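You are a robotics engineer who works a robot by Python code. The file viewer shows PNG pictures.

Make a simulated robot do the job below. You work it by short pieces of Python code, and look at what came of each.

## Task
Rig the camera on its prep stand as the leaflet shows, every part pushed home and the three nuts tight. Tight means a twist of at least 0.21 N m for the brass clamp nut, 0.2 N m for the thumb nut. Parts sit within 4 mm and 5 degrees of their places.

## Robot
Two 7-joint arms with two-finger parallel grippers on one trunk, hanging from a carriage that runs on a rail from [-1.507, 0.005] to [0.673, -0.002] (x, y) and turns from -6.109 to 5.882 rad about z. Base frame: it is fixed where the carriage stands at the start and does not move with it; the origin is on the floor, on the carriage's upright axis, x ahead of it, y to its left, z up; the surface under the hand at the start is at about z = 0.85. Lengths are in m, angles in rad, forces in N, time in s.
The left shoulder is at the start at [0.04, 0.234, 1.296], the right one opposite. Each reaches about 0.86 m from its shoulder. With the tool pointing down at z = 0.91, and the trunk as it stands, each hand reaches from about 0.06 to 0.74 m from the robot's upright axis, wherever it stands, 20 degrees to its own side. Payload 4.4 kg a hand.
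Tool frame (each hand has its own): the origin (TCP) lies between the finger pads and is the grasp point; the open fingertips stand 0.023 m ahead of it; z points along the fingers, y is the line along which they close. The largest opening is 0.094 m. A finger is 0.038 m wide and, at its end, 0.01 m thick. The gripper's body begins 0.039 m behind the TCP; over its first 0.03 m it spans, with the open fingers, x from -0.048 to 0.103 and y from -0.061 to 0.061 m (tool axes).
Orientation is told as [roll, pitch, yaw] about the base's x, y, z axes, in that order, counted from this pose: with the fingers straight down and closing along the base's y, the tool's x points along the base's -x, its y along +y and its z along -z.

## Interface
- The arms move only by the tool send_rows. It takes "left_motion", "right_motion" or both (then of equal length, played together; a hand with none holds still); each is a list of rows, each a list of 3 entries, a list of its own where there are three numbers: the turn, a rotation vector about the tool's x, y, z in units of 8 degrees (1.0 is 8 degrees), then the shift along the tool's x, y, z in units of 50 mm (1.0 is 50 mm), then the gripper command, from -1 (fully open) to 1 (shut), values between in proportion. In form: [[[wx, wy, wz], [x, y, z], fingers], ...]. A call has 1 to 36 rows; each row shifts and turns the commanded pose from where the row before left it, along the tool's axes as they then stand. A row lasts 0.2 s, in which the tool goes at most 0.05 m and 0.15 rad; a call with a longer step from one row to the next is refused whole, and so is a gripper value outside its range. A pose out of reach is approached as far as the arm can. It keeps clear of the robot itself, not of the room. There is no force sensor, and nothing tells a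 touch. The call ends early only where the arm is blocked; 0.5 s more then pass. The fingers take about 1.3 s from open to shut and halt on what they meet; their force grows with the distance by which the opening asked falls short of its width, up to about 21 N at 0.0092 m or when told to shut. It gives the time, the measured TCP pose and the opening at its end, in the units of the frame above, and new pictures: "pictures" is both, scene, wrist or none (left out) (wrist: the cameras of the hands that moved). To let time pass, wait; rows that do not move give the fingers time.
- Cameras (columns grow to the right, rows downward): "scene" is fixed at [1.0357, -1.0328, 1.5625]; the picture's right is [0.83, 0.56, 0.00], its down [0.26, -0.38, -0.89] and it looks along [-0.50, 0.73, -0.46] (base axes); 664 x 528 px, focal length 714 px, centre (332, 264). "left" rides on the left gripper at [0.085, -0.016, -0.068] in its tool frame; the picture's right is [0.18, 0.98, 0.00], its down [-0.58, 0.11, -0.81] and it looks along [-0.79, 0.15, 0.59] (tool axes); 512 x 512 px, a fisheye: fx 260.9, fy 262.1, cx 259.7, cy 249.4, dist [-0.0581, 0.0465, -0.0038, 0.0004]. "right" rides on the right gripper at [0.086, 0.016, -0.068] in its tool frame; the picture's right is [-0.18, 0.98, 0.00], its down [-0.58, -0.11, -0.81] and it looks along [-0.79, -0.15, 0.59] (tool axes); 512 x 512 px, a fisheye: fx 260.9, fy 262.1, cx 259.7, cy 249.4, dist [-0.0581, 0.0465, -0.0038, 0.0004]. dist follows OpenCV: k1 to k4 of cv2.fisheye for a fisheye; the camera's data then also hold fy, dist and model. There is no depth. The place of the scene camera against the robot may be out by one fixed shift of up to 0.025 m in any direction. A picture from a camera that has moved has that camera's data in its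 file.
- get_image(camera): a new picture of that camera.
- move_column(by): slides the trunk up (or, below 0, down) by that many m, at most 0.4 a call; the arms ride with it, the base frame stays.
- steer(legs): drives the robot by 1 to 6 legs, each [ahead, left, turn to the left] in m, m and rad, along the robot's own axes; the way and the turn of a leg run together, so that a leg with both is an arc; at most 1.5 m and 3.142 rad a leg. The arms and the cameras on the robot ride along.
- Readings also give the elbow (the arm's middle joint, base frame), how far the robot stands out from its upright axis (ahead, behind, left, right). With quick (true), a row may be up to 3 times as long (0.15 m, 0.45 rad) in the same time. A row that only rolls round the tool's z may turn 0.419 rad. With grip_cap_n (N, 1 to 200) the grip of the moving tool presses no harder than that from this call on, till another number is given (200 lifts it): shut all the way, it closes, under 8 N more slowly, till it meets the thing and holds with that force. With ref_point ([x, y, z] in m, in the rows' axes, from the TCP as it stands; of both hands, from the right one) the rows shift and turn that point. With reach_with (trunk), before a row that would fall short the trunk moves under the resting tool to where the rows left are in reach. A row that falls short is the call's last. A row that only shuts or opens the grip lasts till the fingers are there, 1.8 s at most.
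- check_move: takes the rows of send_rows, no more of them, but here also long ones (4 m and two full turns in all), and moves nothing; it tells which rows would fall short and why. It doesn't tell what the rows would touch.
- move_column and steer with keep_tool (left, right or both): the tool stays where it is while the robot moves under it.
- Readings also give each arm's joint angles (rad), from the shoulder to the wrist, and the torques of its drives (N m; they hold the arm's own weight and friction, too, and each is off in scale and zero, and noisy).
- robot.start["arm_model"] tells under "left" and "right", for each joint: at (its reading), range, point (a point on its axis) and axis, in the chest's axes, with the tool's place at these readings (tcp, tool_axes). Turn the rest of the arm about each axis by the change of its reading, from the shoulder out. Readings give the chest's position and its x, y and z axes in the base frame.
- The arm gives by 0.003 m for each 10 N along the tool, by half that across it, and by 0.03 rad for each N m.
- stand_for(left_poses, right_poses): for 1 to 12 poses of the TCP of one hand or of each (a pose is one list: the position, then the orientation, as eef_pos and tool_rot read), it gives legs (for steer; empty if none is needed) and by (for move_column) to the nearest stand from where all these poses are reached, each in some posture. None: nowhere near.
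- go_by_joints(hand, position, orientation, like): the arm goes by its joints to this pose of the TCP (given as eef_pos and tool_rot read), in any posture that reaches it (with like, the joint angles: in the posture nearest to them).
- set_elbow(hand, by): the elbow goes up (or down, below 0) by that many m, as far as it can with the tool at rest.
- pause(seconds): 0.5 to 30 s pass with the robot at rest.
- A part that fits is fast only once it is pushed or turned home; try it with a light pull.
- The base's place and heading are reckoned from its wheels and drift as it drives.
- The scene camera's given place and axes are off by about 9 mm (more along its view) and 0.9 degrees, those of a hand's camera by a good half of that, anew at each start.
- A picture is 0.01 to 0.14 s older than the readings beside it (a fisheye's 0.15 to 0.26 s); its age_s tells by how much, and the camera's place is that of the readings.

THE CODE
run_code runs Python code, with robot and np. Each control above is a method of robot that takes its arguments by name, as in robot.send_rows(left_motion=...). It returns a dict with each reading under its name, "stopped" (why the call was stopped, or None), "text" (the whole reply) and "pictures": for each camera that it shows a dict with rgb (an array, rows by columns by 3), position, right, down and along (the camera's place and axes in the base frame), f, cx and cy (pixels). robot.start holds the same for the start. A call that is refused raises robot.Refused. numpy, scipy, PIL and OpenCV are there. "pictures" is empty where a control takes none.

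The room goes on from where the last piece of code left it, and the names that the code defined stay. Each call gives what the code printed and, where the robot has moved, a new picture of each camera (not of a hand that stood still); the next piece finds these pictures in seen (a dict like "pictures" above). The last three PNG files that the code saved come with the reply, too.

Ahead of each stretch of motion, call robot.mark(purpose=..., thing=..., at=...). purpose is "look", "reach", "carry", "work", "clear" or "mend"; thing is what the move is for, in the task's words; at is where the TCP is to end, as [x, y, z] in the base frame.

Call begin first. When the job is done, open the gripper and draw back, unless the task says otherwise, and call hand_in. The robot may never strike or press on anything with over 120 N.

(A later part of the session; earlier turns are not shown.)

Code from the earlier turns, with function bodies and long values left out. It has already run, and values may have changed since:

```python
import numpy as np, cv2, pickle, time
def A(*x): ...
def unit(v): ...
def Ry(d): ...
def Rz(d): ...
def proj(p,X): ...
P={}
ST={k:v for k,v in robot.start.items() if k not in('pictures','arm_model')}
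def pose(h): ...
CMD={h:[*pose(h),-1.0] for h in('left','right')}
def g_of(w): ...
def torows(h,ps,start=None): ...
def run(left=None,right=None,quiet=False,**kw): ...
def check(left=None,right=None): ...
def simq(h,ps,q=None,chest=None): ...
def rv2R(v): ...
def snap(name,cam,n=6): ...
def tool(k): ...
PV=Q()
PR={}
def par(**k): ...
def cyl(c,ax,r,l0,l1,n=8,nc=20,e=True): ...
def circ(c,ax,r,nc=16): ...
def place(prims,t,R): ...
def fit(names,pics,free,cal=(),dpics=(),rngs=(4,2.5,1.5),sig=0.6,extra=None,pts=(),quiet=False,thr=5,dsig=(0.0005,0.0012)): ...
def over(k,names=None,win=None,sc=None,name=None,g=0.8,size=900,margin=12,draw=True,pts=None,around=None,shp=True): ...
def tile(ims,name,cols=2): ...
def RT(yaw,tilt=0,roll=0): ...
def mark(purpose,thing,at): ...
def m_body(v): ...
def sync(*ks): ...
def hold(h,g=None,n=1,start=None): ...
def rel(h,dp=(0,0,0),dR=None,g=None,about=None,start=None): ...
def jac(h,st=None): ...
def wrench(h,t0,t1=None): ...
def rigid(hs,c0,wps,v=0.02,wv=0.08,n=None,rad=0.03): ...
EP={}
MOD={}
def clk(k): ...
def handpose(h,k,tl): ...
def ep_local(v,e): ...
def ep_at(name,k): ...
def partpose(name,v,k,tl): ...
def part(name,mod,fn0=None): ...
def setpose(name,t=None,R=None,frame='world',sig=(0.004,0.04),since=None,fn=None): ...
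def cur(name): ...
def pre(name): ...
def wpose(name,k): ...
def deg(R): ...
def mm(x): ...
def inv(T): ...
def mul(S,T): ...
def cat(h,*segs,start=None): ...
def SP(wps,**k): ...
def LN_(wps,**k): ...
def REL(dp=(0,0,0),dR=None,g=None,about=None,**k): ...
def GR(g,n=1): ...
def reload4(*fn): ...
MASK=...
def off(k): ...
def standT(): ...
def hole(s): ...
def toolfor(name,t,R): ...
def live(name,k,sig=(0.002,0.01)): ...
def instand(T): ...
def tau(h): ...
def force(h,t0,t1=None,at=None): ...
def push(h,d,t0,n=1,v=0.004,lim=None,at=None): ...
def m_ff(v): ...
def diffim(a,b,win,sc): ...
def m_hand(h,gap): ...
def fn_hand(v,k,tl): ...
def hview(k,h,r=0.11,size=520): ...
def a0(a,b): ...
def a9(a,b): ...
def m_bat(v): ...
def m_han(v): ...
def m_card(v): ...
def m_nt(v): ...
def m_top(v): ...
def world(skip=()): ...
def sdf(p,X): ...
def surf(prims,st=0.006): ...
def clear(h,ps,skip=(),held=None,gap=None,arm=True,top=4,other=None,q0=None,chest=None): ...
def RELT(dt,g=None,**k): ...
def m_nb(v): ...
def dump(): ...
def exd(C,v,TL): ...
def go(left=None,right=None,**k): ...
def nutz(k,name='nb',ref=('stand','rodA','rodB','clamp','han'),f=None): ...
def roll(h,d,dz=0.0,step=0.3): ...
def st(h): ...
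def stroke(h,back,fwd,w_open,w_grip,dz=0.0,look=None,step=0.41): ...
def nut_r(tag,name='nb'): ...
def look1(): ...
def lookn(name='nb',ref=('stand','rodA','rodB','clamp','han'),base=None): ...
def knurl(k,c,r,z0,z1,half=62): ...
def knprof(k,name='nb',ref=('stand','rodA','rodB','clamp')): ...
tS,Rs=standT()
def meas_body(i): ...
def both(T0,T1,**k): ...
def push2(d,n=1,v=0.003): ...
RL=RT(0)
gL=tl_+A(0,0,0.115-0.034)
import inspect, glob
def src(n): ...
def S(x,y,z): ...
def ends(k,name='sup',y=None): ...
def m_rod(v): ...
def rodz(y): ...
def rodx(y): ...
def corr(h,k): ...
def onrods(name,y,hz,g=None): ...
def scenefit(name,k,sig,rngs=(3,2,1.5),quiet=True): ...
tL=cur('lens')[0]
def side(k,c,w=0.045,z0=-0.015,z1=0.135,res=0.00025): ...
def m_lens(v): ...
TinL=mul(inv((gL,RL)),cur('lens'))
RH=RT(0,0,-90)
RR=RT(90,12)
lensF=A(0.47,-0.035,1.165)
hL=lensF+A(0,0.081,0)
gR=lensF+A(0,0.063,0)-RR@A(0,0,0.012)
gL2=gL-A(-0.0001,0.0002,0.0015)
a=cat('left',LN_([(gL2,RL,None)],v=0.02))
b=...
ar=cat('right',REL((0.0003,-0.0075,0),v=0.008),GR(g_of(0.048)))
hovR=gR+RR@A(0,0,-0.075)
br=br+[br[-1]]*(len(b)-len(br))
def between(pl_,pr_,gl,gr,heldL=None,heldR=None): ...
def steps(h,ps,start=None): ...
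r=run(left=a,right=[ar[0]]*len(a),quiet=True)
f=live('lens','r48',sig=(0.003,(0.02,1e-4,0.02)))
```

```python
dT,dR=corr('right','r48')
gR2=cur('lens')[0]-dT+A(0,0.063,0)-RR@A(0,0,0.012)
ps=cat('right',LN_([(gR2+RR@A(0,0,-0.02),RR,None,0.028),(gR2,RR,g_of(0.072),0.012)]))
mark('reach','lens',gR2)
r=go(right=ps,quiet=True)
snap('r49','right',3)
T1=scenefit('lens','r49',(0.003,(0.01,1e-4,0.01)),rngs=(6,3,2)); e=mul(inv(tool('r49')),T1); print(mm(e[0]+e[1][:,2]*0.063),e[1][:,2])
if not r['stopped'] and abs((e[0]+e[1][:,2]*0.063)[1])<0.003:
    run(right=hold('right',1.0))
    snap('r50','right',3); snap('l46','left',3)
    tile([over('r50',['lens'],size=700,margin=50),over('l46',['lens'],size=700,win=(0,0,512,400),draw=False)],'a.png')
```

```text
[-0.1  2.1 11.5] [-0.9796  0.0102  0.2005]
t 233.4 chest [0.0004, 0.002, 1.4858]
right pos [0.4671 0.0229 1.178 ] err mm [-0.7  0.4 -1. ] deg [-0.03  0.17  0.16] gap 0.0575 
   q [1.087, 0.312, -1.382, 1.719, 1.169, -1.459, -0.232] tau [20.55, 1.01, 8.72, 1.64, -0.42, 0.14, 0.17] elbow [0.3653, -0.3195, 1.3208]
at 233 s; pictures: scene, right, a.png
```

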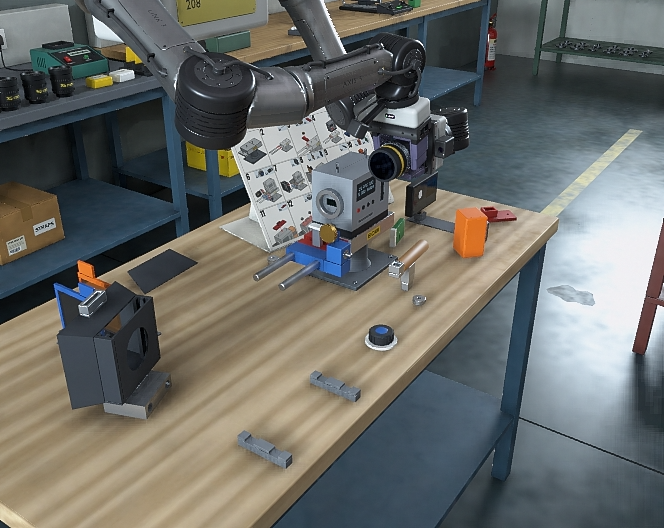

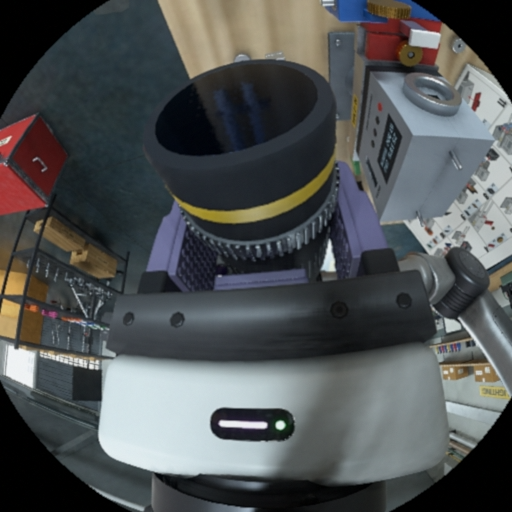

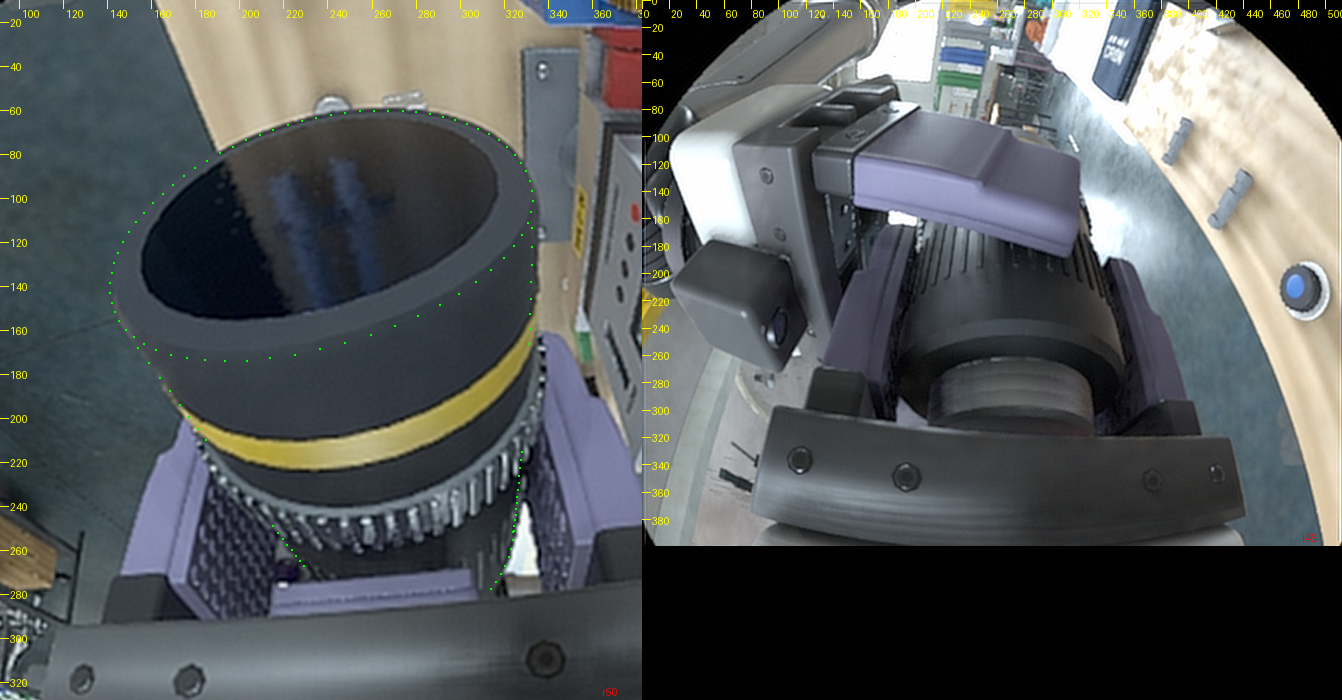

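```python
def views(name,pt,nrm,mincos=0.15,top=10):
    out=[]
    for k,p in P.items():
        T_=wpose(name,k) if isinstance(name,str) else name
        if T_ is None: continue
        X=T_[0]+T_[1]@np.asarray(pt,float); n=T_[1]@unit(nrm); v=X-p['position']; d=np.linalg.norm(v)
        if v@p['along']<=0.2*d or -v@n/d<mincos: continue
        uv=proj(p,X); H,W=p['rgb'].shape[:2]
        if not(10<uv[0]<W-10 and 10<uv[1]<H-10): continue
        if p['cam']!='scene' and(uv[1]>np.interp(uv[0],*MASK[p['cam']])-5 or np.hypot(uv[0]-p['cx'],uv[1]-p['cy'])>280): continue
        out.append((round(d/p['f']*1000,2),k,round(float(-v@n/d),2)))
    out=sorted(out)[:top]; print(out); return [o[1] for o in out]
kb=views('body',(0,0.07,0.07),(0,1,0))
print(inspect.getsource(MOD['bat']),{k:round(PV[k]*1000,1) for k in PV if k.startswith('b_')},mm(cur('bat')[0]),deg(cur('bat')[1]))
for n in((1,0,0),(-1,0,0),(0,1,0),(0,-1,0)): print(n,end=' '); views('bat',A(*n)*0.028+A(0,0,0.05),n,top=6)
ims=[]
for k in kb[:6]:
    T_=wpose('body',k); ims.append(over(k,['body'],around=(T_[0]+T_[1]@A(0,0.07,0.06),0.1),size=460,draw=False))
if ims: tile(ims,'a.png',3)
```

```text
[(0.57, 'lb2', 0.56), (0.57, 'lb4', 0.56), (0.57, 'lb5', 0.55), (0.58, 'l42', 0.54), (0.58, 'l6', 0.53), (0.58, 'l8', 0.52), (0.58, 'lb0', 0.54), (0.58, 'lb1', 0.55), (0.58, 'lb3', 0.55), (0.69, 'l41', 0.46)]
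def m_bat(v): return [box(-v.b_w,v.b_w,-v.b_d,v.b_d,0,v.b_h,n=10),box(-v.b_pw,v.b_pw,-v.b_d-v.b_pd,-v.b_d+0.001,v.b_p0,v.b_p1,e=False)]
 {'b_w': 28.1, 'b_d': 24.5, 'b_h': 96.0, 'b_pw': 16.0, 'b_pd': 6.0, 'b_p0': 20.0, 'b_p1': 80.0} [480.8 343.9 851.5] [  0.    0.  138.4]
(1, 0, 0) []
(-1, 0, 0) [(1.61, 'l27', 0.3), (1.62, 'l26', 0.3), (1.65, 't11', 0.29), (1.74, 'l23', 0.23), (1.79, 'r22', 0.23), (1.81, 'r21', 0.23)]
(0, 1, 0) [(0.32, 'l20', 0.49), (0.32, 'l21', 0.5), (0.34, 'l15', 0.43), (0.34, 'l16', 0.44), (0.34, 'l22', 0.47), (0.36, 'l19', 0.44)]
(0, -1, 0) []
at 233 s; pictures: a.png
```

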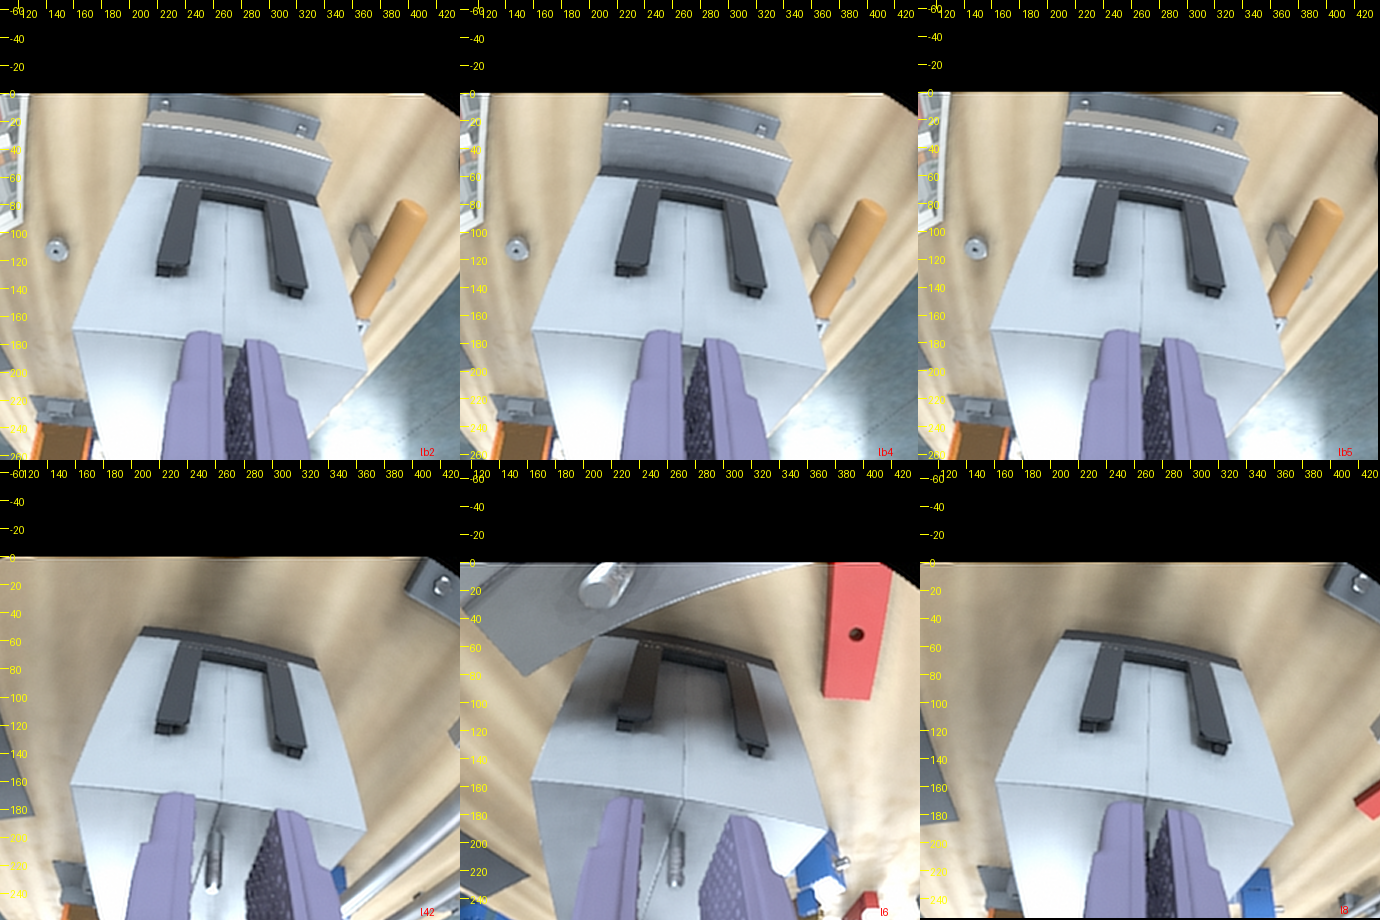

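```python
par(l_c=(0.0015,0.0005),l_fr=(0.0243,0.001))
def m_lens(v): return [cyl((0,0,0),'z',v.l_r,v.l_c,v.l_h-0.002,n=10,nc=0),circ((0,0,0),'-z',v.l_fr,nc=28),cyl((0,0,0),'z',v.l_mr,v.l_h-0.003,v.l_H-0.0015,n=2,nc=24),cyl((0,0,0),'z',v.l_gr,v.l_g0,v.l_g1,e=False),cyl((0,0,0),'z',v.l_r+0.0001,v.l_y0,v.l_y1,n=0,nc=28),cyl((0,0,0),'z',v.l_mr-0.002,v.l_h,v.l_H,e=False)]
MOD['lens']=m_lens
f=setpose('lens',*mul(inv(tool('r50')),cur('lens')),frame='right',sig=((0.003,0.001,0.003),(1e-4,0.02,0.01)),since=clk('r50'))
fit(['lens'],['r50'],[f,'l_fr','l_y0','l_y1'],rngs=(8,4,2))
e=cur('lens'); print(mm(e[0]+e[1][:,2]*0.063),e[1][:,2])
def lens_tool(y,dz=0.0,dx=0.0,rl=-28):
    """tool pose that puts the lens front at stand y, on the mount's axis"""
    t,R=cur('lens'); Rt=Rs@Ry(rl)@RT(90,12); ax=Rt@R[:,2]; w=Rs@A(0,1,0)
    Rt=rv2R(np.cross(ax,w))@Rt; return S(dx,y,178.0+dz)-Rt@t,Rt
tg,Rg=lens_tool(-131,4)
pr=cat('right',REL((0,-0.03,0),v=0.01),SP([(A(0.40,-0.035,1.175),Ry(-8)@RR,None),(tg+A(-0.003,-0.006,0.075),Rg,None),(tg+A(0,0,0.015),Rg,None)],v=0.035),LN_([(tg,Rg,None)],v=0.01))
clear('right',pr,held='lens',gap=0.058,top=7)
fin=[(*lens_tool(y),1) for y in(-131,-120,-109.4)]
clear('right',fin,gap=0.07,top=5,q0=simq('right',pr)[-1][0])
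tB,RB=cur('bat'); yB=deg(RB)[2]-270
hovB=tB+RB@A(0,-0.035,0.096+0.065); RBh=RT(yB,-5)
pl=cat('left',GR(g_of(0.068)),REL((0,0.045,0),v=0.015),SP([(A(0.485,0.17,1.16),RT(-12,0,-75),None),(A(0.50,0.29,1.10),RT(-70,-3,-25),g_of(0.08)),(hovB,RBh,None)],v=0.04))
clear('left',pl,top=5); print(len(pl),len(pr),steps('left',pl),steps('right',pr))
print(np.round([q for q,e in simq('left',pl)][::3],2))
pr2=[tuple(CMD['right'])]+pr; pr2+= [pr2[-1]]*(len(pl)-len(pr2))
between(pl,pr2,0.068,0.058)
over('r50',['lens'],size=700,margin=50,name='a.png');
```

```text
l_y0=15.4(0.3) l_y1=21.7(0.3) lens3_x=1.1(0.1) lens3_y=0.6(0.1) lens3_z=-0.9(0.3) lens3_rx=-0.0(0.1) lens3_ry=-5.0(4.6) lens3_rz=-0.2(2.8) l_fr=23.9(0.1)
n {'r50': 58} rms 0.42
[ 1.2  0.2 10.6] [-0.9811  0.0005  0.1933]
right [('sup/held', 4.4, 12), ('ff/held', 5.1, 12), ('body/held', 9.7, 10), ('ff/hand', 11.0, 12), ('sup/hand', 12.5, 12), ('nb/held', 29.6, 12), ('stand/held', 30.6, 12)] ik 0.0 [ 0.73  0.46 -1.77  2.12  0.11 -1.44  0.19]
right [('ff/hand', 7.2, 1), ('sup/hand', 8.6, 2), ('body/hand', 13.4, 2), ('nb/hand', 33.3, 2), ('clamp/hand', 36.3, 2)] ik 0.0 [ 0.72  0.4  -1.76  2.08  0.11 -1.45  0.2 ]
left [('body/arm', 33.8, 0), ('bat/hand', 42.1, 25), ('leaflet/arm', 63.3, 3), ('body/hand', 81.6, 3), ('mon/hand', 119.8, 25)] ik 0.0 [ 0.68  0.85 -1.11  1.46  0.95 -1.26 -1.71]
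26 13 [0.13  0.031] [0.096 0.031]
[[ 0.28  0.29 -0.44  1.59  1.89 -1.15  0.16]
 [ 0.26  0.36 -0.38  1.59  1.95 -1.21  0.14]
 [ 0.44  0.53 -0.46  1.46  1.91 -1.51  0.1 ]
 [ 0.58  0.57 -0.59  1.36  1.77 -1.72 -0.13]
 [ 0.69  0.6  -0.73  1.32  1.57 -1.84 -0.37]
 [ 0.76  0.64 -0.87  1.35  1.35 -1.86 -0.59]
 [ 0.77  0.69 -0.98  1.39  1.18 -1.76 -0.91]
 [ 0.74  0.76 -1.04  1.44  1.06 -1.58 -1.26]
 [ 0.7   0.83 -1.09  1.46  0.97 -1.35 -1.6 ]]
between [8, 13, 21, 40, 79, 122, 157, 180, 198, 217, 231, 241, 248, 256, 263, 272, 282, 292, 303, 313, 316, 321, 328, 334, 339, 345]
at 233 s; pictures: a.png
```

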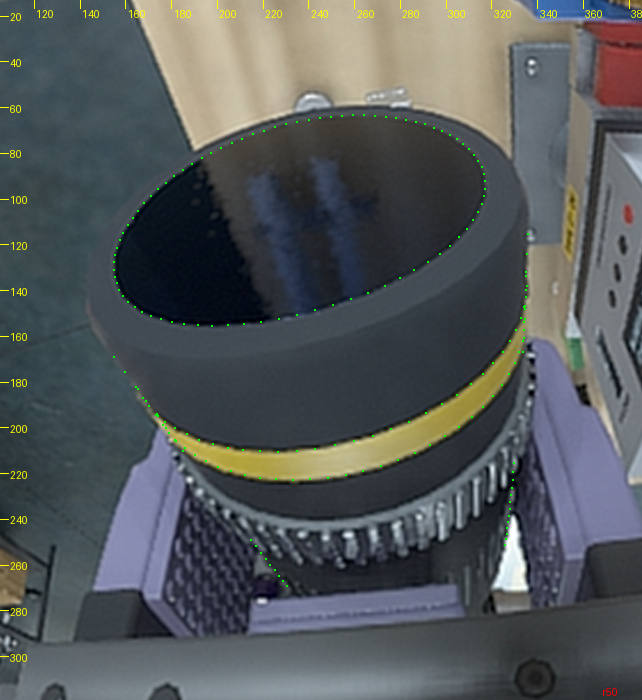

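```python
mark('carry','lens',tg)
run(left=pl[:1],quiet=True); print(ST['left_finger_gap'],ST['right_finger_gap'])
go(left=pl[1:],right=pr)
snap('r51','right',5); snap('s33','scene',5); snap('l47','left',5)
fit(['lens'],['r51'],[pre('lens')],rngs=(6,3,2))
fit(['stand','body','clamp','nb','rodA','rodB','sup','ff'],['r51'],[],dpics=['r51'],rngs=(6,3,2),dsig=(0.002,0.006))
T_=instand(wpose('lens','r51')); print('front',mm(T_[0]),'tip',mm(T_[0]+T_[1][:,2]*PV.l_H),T_[1][:,2])
tile([over('r51',['lens','body','ff','sup','stand','rodA','rodB'],win=(0,0,512,330),size=760),over('s33',['lens','body'],around=(S(0,-50,178),0.09),size=640)],'a.png')
```

```text
0.0674 0.0575
t 240.3 chest [0.0005, 0.002, 1.486]
left pos [0.5045 0.3688 1.0132] err mm [ 0.4 -1.2  0.7] deg [-0.02  0.09  0.28] gap 0.0794 
   q [0.738, 0.864, -1.199, 1.456, 0.99, -1.223, -1.686] tau [16.26, 8.92, 10.47, 2.0, -0.13, 0.15, -0.04] elbow [0.2258, 0.4992, 1.2958]
right pos [ 0.301  -0.0179  1.0418] err mm [ 2.   1.1 -1.3] deg [-0.16  0.08 -0.02] gap 0.0575 
   q [0.75, 0.447, -1.789, 2.115, 0.124, -1.44, 0.215] tau [13.59, -0.07, 6.43, 6.66, -0.68, -0.06, -0.04] elbow [0.2742, -0.3674, 1.2273]
lens3_x=1.1(0.1) lens3_y=0.6(0.1) lens3_z=-0.8(0.1) lens3_rx=0.0(0.1) lens3_ry=-7.8(3.1) lens3_rz=3.9(2.5)
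n {'r51': 58} rms 0.41

r51 [ 0.4  1.8  0.9 -2.8  1.6 -8.9]; n {'r51': 114} rms 0.52
front [   1.5 -128.   182.6] tip [  2.8 -12.7 182.4] [ 0.0114  0.9999 -0.0015]
at 240 s; pictures: scene, right, left, a.png
```

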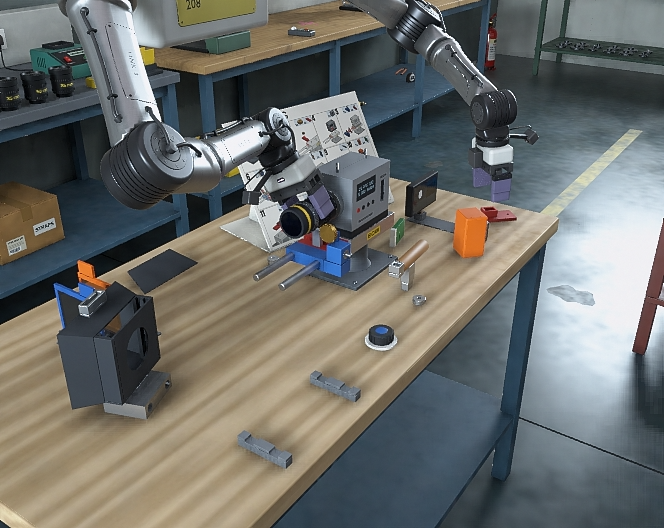

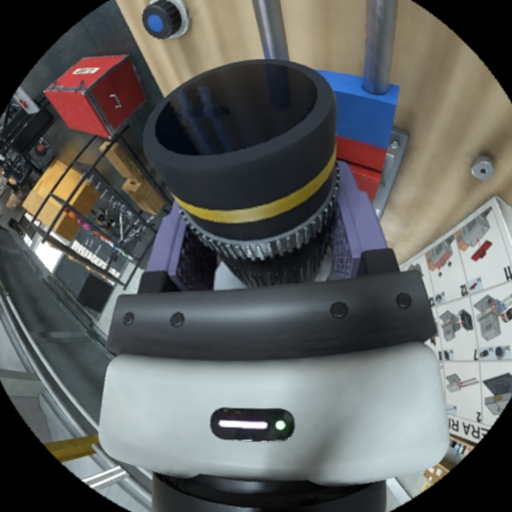

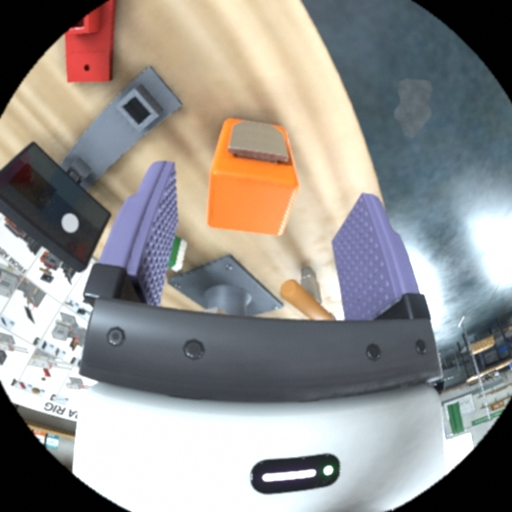

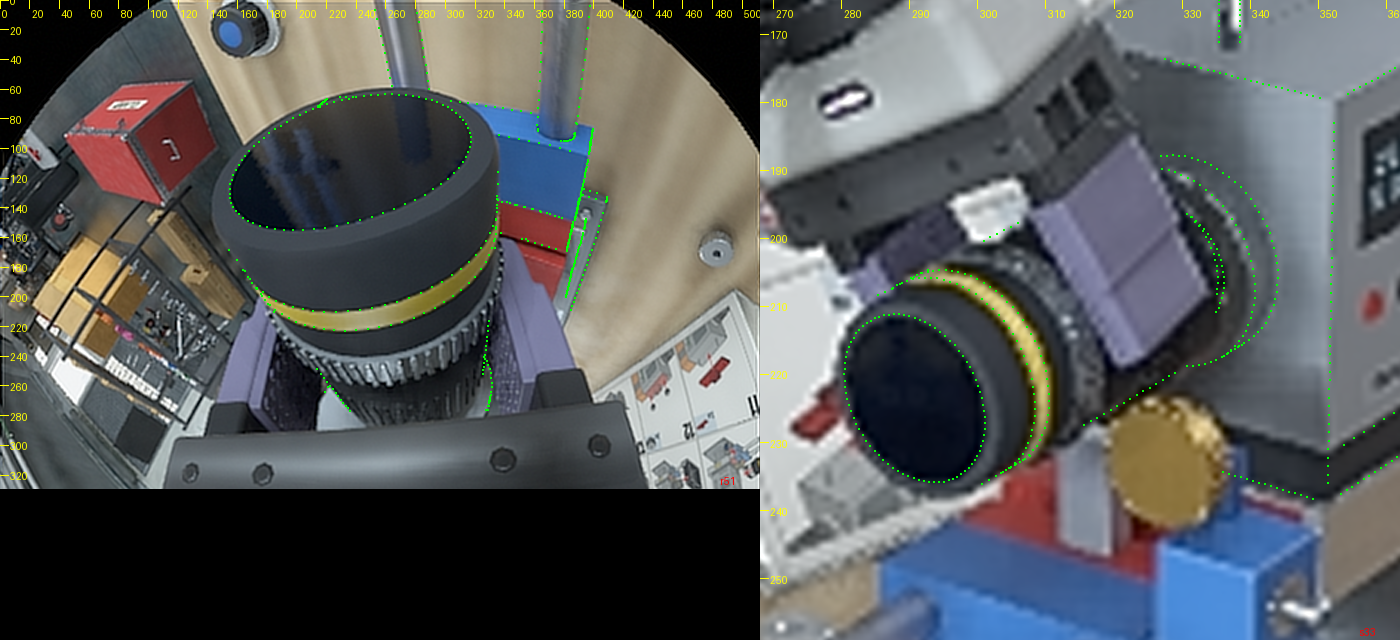

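```python
for sg in((0.003,1e-4,0.003),(0.003,0.002,0.003)):
    T1=instand(scenefit('lens','s33',(sg,(0.005,1e-4,0.005)))); print('scene: front',mm(T1[0]),'tip',mm(T1[0]+T1[1][:,2]*PV.l_H))
T1=instand(scenefit('body','s33',((0.002,1e-4,0.002),1e-4))); print('body',mm(T1[0]))
T1=instand(scenefit('ff','s33',((0.002,1e-4,0.002),1e-4))); print('ff',mm(T1[0]))
T_=instand(mul(tuple(CMD['right'][:2]),cur('lens'))); print('by command',mm(T_[0]),mm(T_[0]+T_[1][:,2]*PV.l_H))
T_=instand(mul(pose('right'),cur('lens'))); print('by reading',mm(T_[0]),mm(T_[0]+T_[1][:,2]*PV.l_H))
```

```text
scene: front [   1.8 -128.   182.1] tip [  3.2 -12.7 181.9]
scene: front [   1.6 -127.7  182. ] tip [  3.  -12.5 181.8]
body [ -0.5  75.8 111.2]
ff [  1.8 -72.   80.4]
by command [   0.  -131.   181.9] [  0.3 -15.7 182.4]
by reading [   2.  -129.9  180.9] [  2.3 -14.6 181. ]
at 240 s; pictures: none, as the robot has not moved
```

```python
tip=S(3,-12.6,182)
mark('work','lens',CMD['right'][0]+A(-0.003,0.019,-0.004))
run(right=cat('right',REL((-0.0027,0.003,-0.0038),Rz(0.45),about=tip,v=0.004)),quiet=True); t0=tau('right'); st('right')
run(right=cat('right',REL((0,0.008,0),v=0.004)),quiet=True); st('right')
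if pose('right')[0][1]-CMD['right'][0][1]>-0.002:
    run(right=cat('right',REL((0,0.007,0),v=0.004)),quiet=True); st('right')
run(right=hold('right'),quiet=True)
snap('r52','right',4); snap('s34','scene',5)
fit(['stand','body','clamp','nb','rodA','rodB','sup','ff'],['r52'],[],dpics=['r52'],rngs=(6,3,2),dsig=(0.002,0.006))
T_=instand(wpose('lens','r52')); print('front',mm(T_[0]),'tip',mm(T_[0]+T_[1][:,2]*PV.l_H),T_[1][:,2])
T1=instand(scenefit('lens','s34',((0.002,0.002,0.001),(0.005,1e-4,0.005)))); print('scene: front',mm(T1[0]),'tip',mm(T1[0]+T1[1][:,2]*PV.l_H))
tile([over('s34',['lens','body'],around=(S(0,-50,178),0.09),size=800,draw=False)],'a.png')
```

```text
z [ 300.   -16.  1038.8] err [ 3.3  0.1 -0.5] [-0.05  0.03  0.09] F [0. 0. 0.] q7 0.211 tau7 0.02 gap 0.0575 t 241.2
z [ 298.5   -7.1 1039.3] err [1.8 1.  0. ] [-0.05  0.03  0.09] F [-0.6  0.5 -0. ] q7 0.209 tau7 0.04 gap 0.0575 t 241.9
z [ 297.5   -2.4 1039.1] err [ 0.8 -1.3 -0.2] [-0.21 -0.04 -0.2 ] F [-0.2 -2.4 -0. ] q7 0.213 tau7 -0.09 gap 0.0575 t 242.5

r52 [ 0.6  1.4  1.  -3.6 -1.6 -9.5]; n {'r52': 172} rms 0.47
front [  -1.2 -112.1  179.9] tip [ -0.3   3.1 179.6] [ 0.0079  1.     -0.0026]
scene: front [   0.3 -113.   178.8] tip [  1.2   2.3 178.6]
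at 243 s; pictures: scene, right, a.png
```

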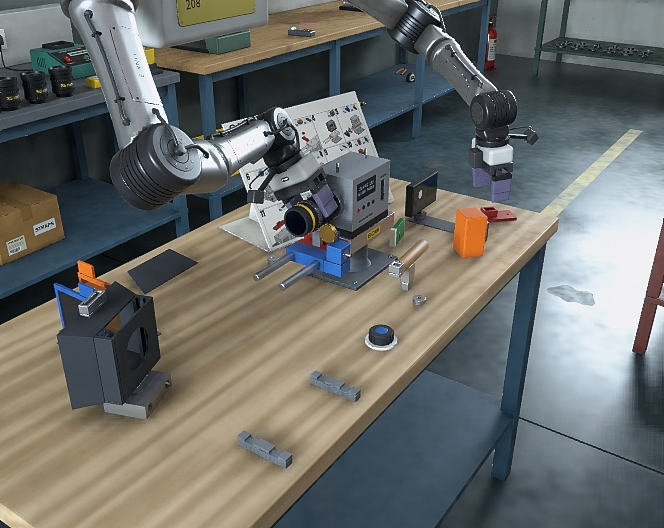

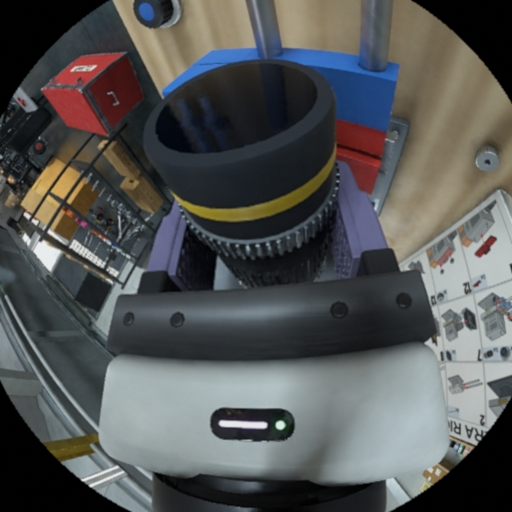

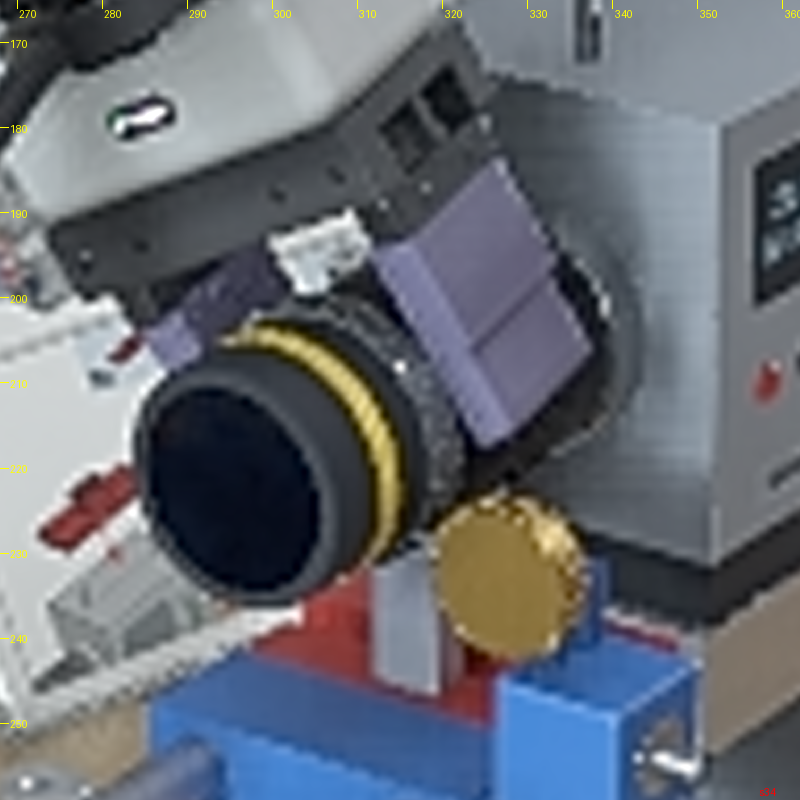

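```python
push('right',(0,0.0035,0),t0,n=4,v=0.004,lim=16)
run(right=hold('right'),quiet=True)
snap('r53','right',4); snap('s35','scene',5)
fit(['lens'],['r53'],[pre('lens')],rngs=(3,2))
fit(['stand','body','clamp','nb','rodA','rodB','sup','ff'],['r53'],[],dpics=['r53'],rngs=(6,3,2),dsig=(0.002,0.006))
T_=instand(wpose('lens','r53')); print('front',mm(T_[0]),'tip',mm(T_[0]+T_[1][:,2]*PV.l_H),T_[1][:,2])
T1=instand(scenefit('lens','s35',((0.001,0.002,0.001),(0.005,1e-4,0.005)))); print('scene: front',mm(T1[0]),'tip',mm(T1[0]+T1[1][:,2]*PV.l_H))
tile([over('s35',['lens','body'],around=(S(0,-50,178),0.09),size=800,draw=False)],'a.png')
```

```text
pos [ 297.6   -2.3 1039.2] err [ 0.9 -4.7 -0.1] [-0.39  0.06 -0.3 ] F [ -1.  -10.1   2. ] gap 0.0575
pos [ 297.6   -2.1 1039.2] err [ 0.9 -8.  -0.1] [-0.74  0.03 -0.36] F [ -1.2 -17.7   3.2] gap 0.0575
lens3_x=1.6(0.1) lens3_y=0.8(0.1) lens3_z=0.4(0.1) lens3_rx=0.0(0.1) lens3_ry=-25.2(3.2) lens3_rz=5.8(2.6)
n {'r53': 66} rms 0.46

r53 [  0.7   1.3   0.9  -4.9  -1.7 -11. ]; n {'r53': 175} rms 0.45
front [  -1.1 -112.2  179.4] tip [ -0.5   3.  179.8] [0.0051 1.     0.0033]
scene: front [  -0.3 -112.2  178.4] tip [  0.4   3.  178.8]
at 244 s; pictures: scene, a.png
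```

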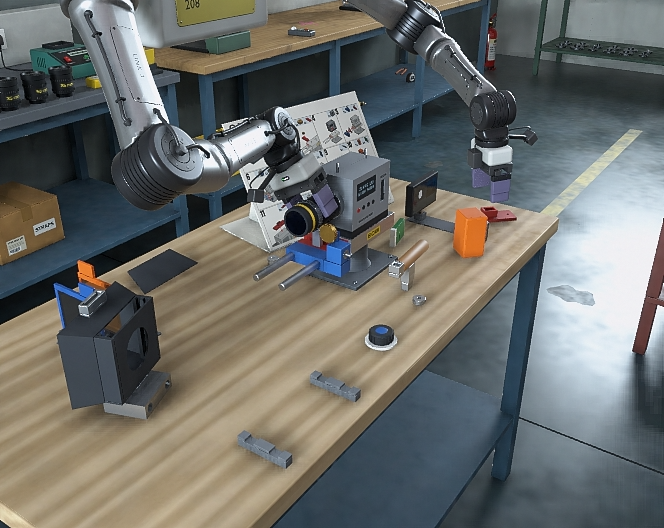

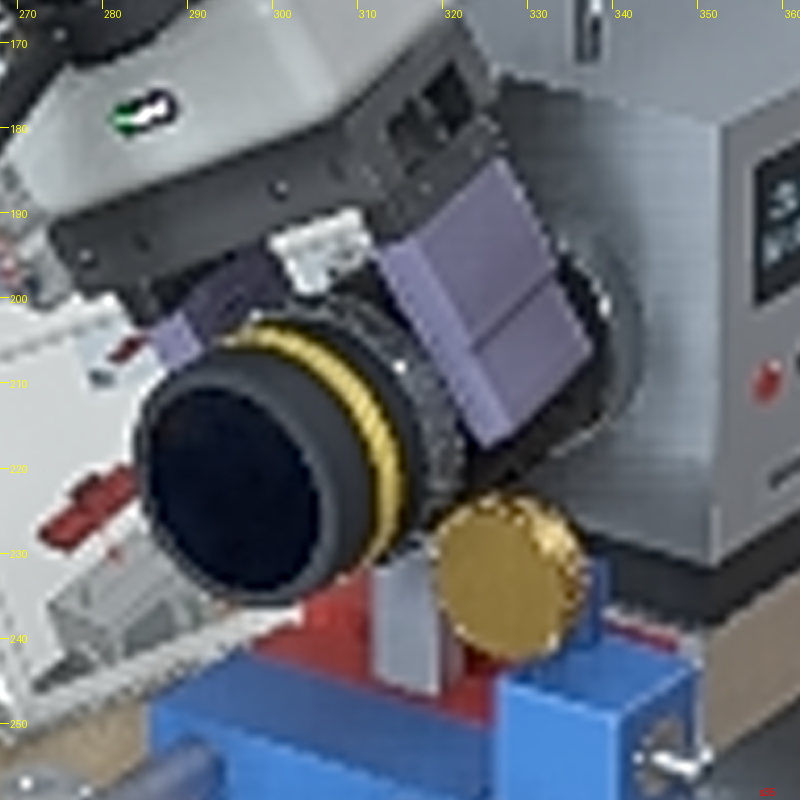

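```python
kb=views('body',(0,-0.075,0.0665),(0,-1,0),mincos=0.2,top=14)
ims=[]
for k in ['r46','r47','r48','r50','s28']+[k for k in kb if k not in('r46','r47','r48','r50','r51','r52','r53')][:3]:
    T_=wpose('body',k); ims.append(over(k,['body'],around=(T_[0]+T_[1]@A(0,-0.078,0.0665),0.042),size=380,draw=False))
tile(ims,'a.png',4)
```

```text
[(0.59, 'r9', 0.33), (0.62, 'rb2', 0.54), (0.62, 'rb3', 0.53), (0.62, 'rb4', 0.54), (0.62, 'rb5', 0.53), (0.63, 'r32', 0.53), (0.63, 'r53', 0.9), (0.63, 'r6', 0.52), (0.63, 'rb0', 0.53), (0.63, 'rb1', 0.53), (0.64, 'r4', 0.52), (0.64, 'r52', 0.91), (0.69, 'r51', 0.92), (0.74, 'r31', 0.46)]
at 244 s; pictures: a.png
```

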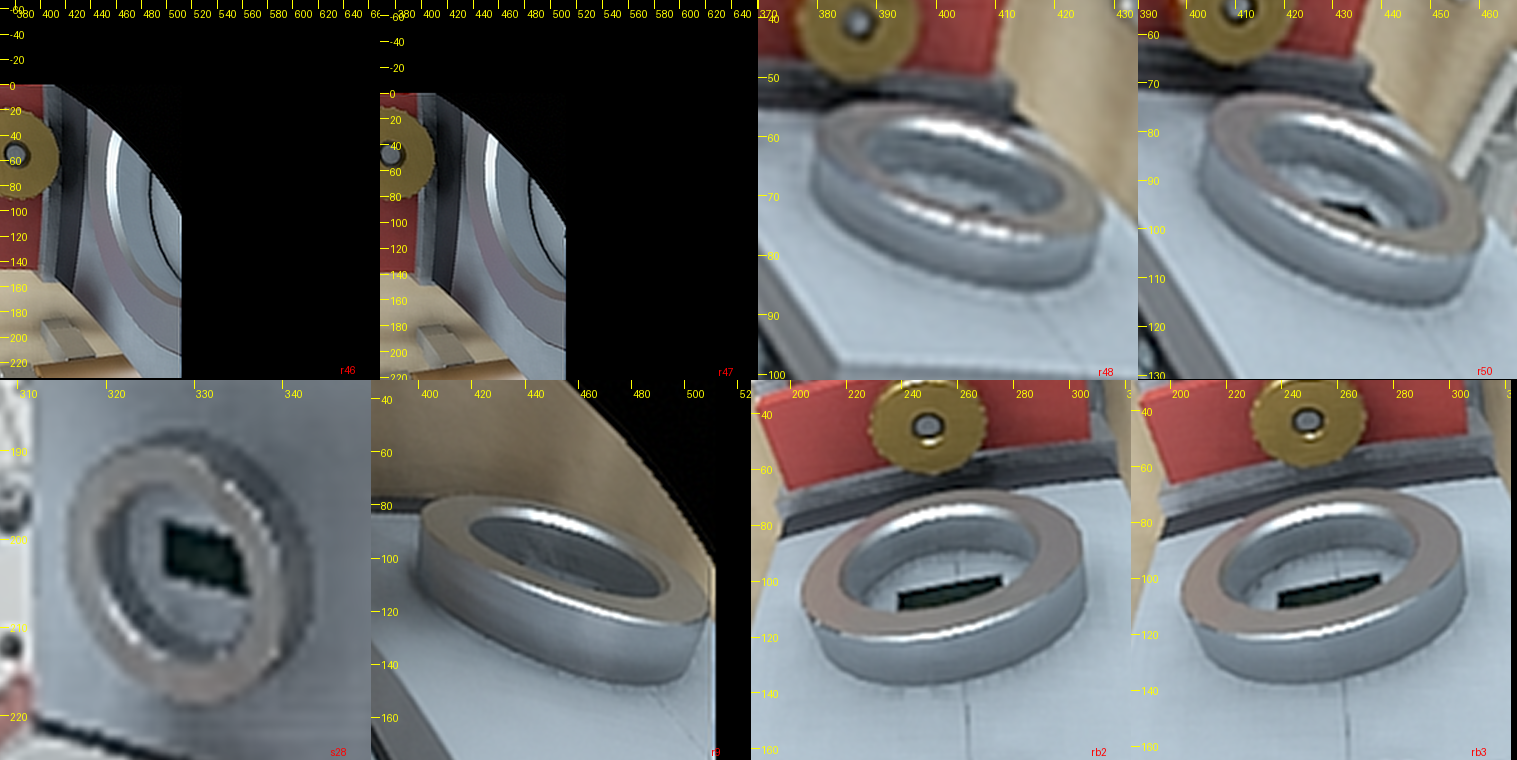

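```python
par(l_h1=(0.1015,0.003),l_h2=(0.1045,0.003),l_r2=(0.026,0.002),l_H1=(0.114,0.003),l_H2=(0.116,0.003),l_mr2=(0.0175,0.002),l_mr1=(0.0195,0.002))
def m_lensd(v): return [cyl((0,0,0),'z',v.l_r,v.l_c,v.l_h1,n=10,nc=0),circ((0,0,v.l_h1),'z',v.l_r+1e-4,nc=28),cyl((0,0,0),'z',v.l_r2,v.l_h1-0.002,v.l_h2,n=0,nc=28),
   cyl((0,0,0),'z',v.l_mr1,v.l_h2+1e-5,v.l_H1,n=3,nc=28),circ((0,0,v.l_H2),'z',v.l_mr2,nc=28),cyl((0,0,0),'z',v.l_gr,v.l_g0,v.l_g1,e=False),cyl((0,0,0),'z',v.l_r+0.0001,v.l_y0,v.l_y1,n=0,nc=28)]
MOD['lens']=m_lensd
tile([over('l43',['lens'],around=(tL+A(0,0,0.1),0.035),size=520),over('l14',['lens'],around=(tL+A(0,0,0.1),0.035),size=520),over('s24',['lens'],around=(tL+A(0,0,0.1),0.035),size=520),
      over('l43',['lens'],around=(tL+A(0,0,0.1),0.035),size=520,draw=False),over('l44',['lens'],win=(170,170,360,360),size=520),over('l46',['lens'],win=(170,170,360,360),size=520,draw=False)],'a.png',3)
```

```text
at 244 s; pictures: a.png
```

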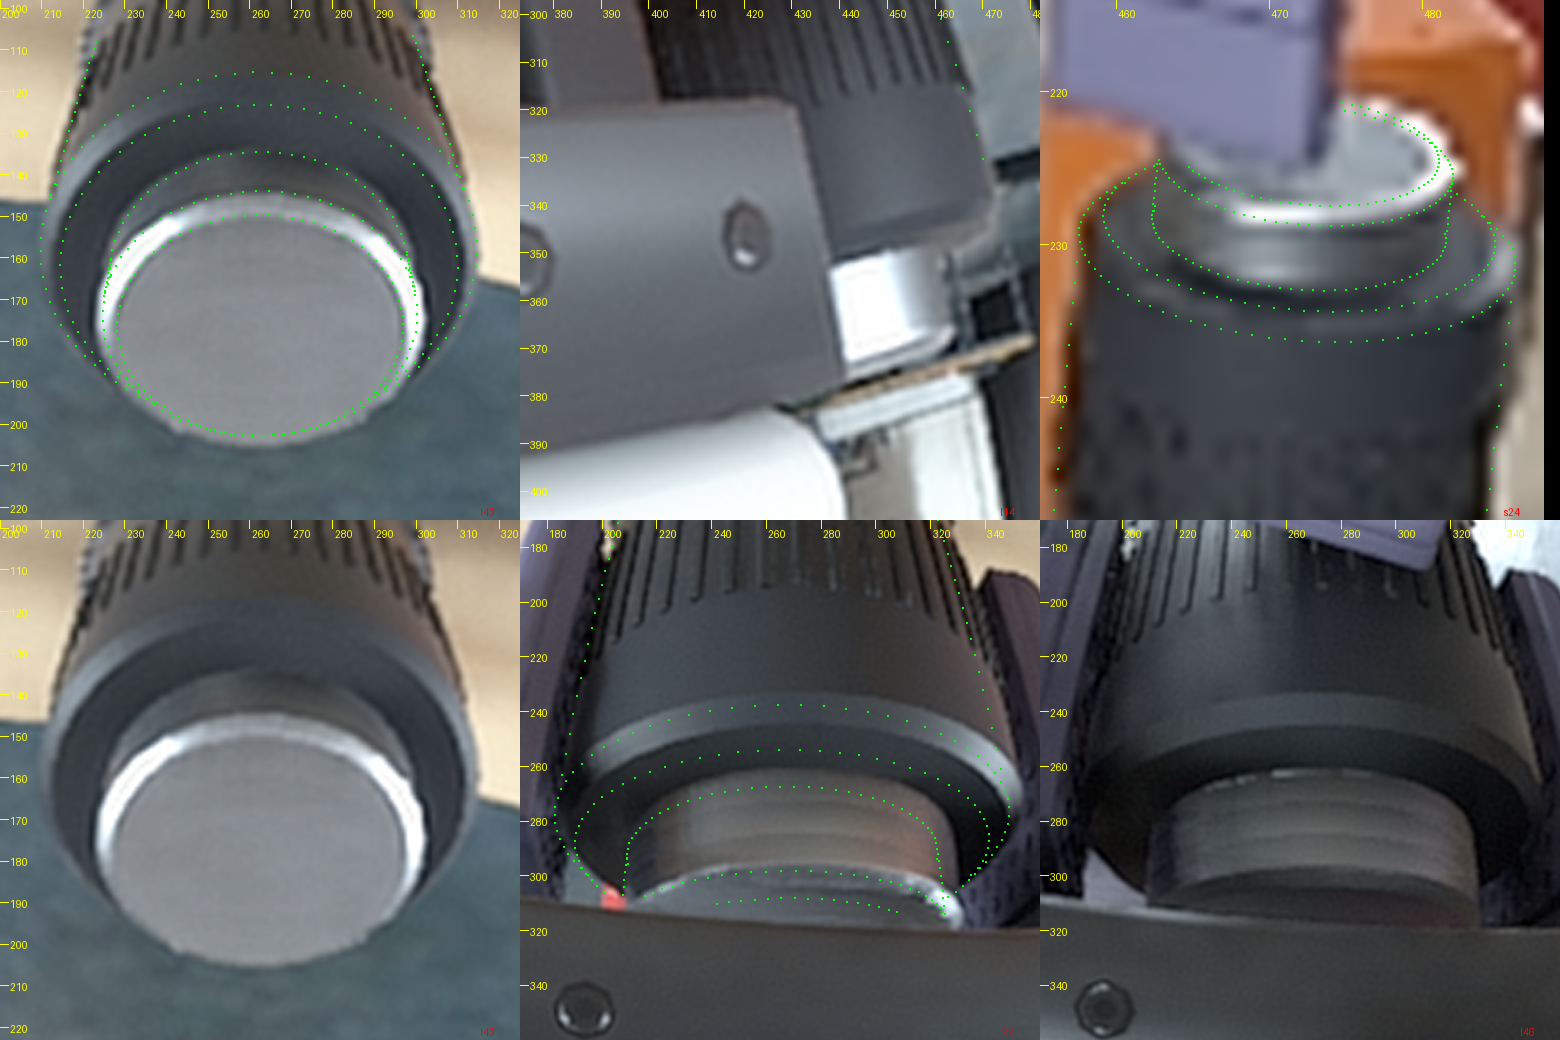

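```python
e1=EP['lens'][1]; print(e1['frame'],e1['pre'],e1['from'],clk('l44'),clk('l45'),[ (e['frame'],e['from']) for e in EP['lens']])
for a_,s_ in(('y',0.002),): PR[e1['pre']+a_]=(0,s_)
PV[e1['pre']+'y']=0.001
PV['l_h2']=0.1035; PV['l_h1']=0.1015; PV['l_r2']=0.027
free=[e1['pre']+'*','l_h1','l_h2','l_r2','l_H1','l_H2','l_mr2','l_mr1']
fit(['lens'],['l43','l44','s1','s24'],free,dpics=['l43'],rngs=(5,3,2,1.5),dsig=(0.001,0.003))
tile([over('l43',['lens'],around=(tL+A(0,0,0.1),0.035),size=520),over('s1',['lens'],around=(tL+A(0,0,0.06),0.07),size=520),over('l44',['lens'],win=(150,80,400,330),size=520)],'a.png',3)
```

```text
left lens1_ 226.3 226.3 230.6 [('world', 0), ('left', 226.3), ('world', 230.6), ('right', 233.4)]
lens1_x=0.2(0.3) lens1_y=0.7(0.2) lens1_z=0.7(0.3) lens1_rx=-0.4(2.2) lens1_ry=-19.4(2.6) lens1_rz=-0.0(0.1) l_h1=102.6(0.2) l_h2=104.7(0.2) l_r2=26.8(0.1) l_H1=115.3(0.2) l_H2=117.0(0.3) l_mr2=17.9(0.1) l_mr1=19.8(0.1)
l43 [ 0.9  0.1 -1.1  0.7 -2.8  0. ]; n {'l43': 118, 'l44': 80, 's1': 107, 's24': 96} rms 0.52
at 244 s; pictures: a.png
```

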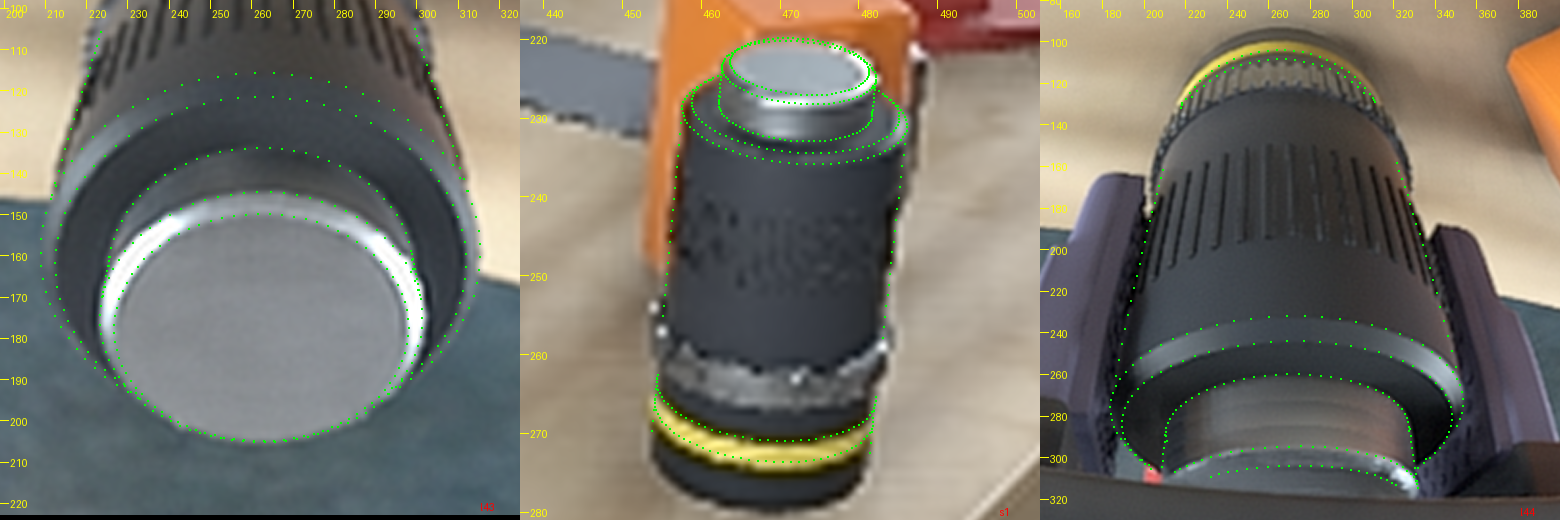

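```python
PV['l_h']=0.1047; PV['l_H']=0.117; MOD['lens']=m_lens
run(right=cat('right',REL((0,-0.008,0),v=0.008)),quiet=True); st('right')
run(right=cat('right',REL((0,-0.004,0),v=0.004)),quiet=True); st('right')
```

```text
z [ 297.8   -2.1 1039.2] err [ 1.1 -0.  -0.1] [-0.74  0.03 -0.36] F [-0.4 -4.2 -2.4] q7 0.208 tau7 -0.02 gap 0.0573 t 244.8
z [ 298.    -2.9 1039.3] err [1.3 3.2 0. ] [-0.34  0.12  0.11] F [ 0.6  5.9 -4.4] q7 0.204 tau7 0.06 gap 0.0573 t 245.4
at 245 s; pictures: scene, left
```

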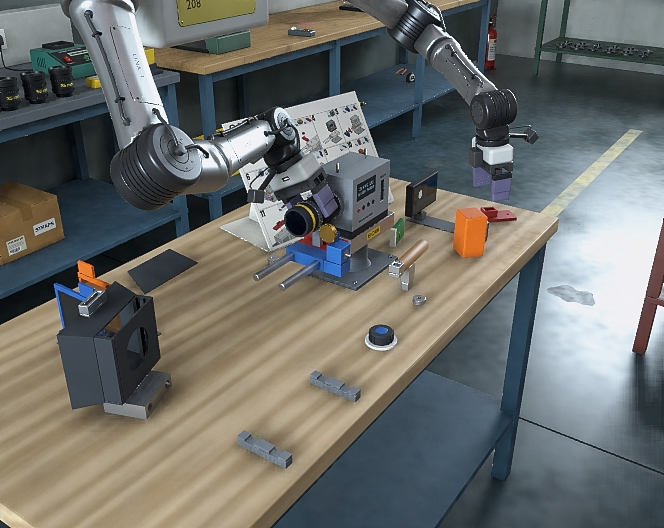

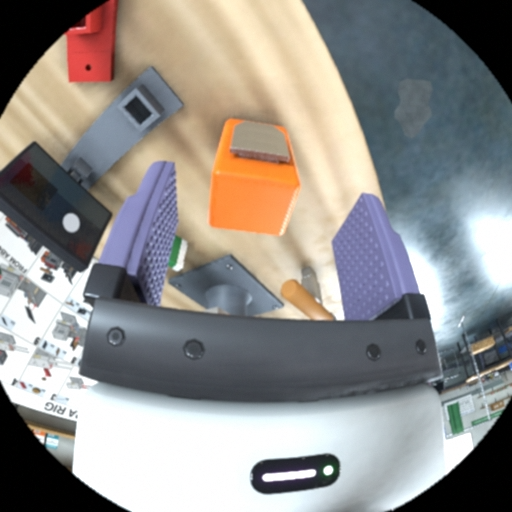

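```python
run(right=cat('right',REL((0,-0.002,0),v=0.004)),quiet=True); st('right')
```

```text
z [ 297.9   -2.9 1039.3] err [1.2 5.2 0. ] [-0.23  0.19  0.12] F [-0.3  9.  -0.7] q7 0.215 tau7 0.03 gap 0.0573 t 245.8
at 246 s; pictures: scene
```

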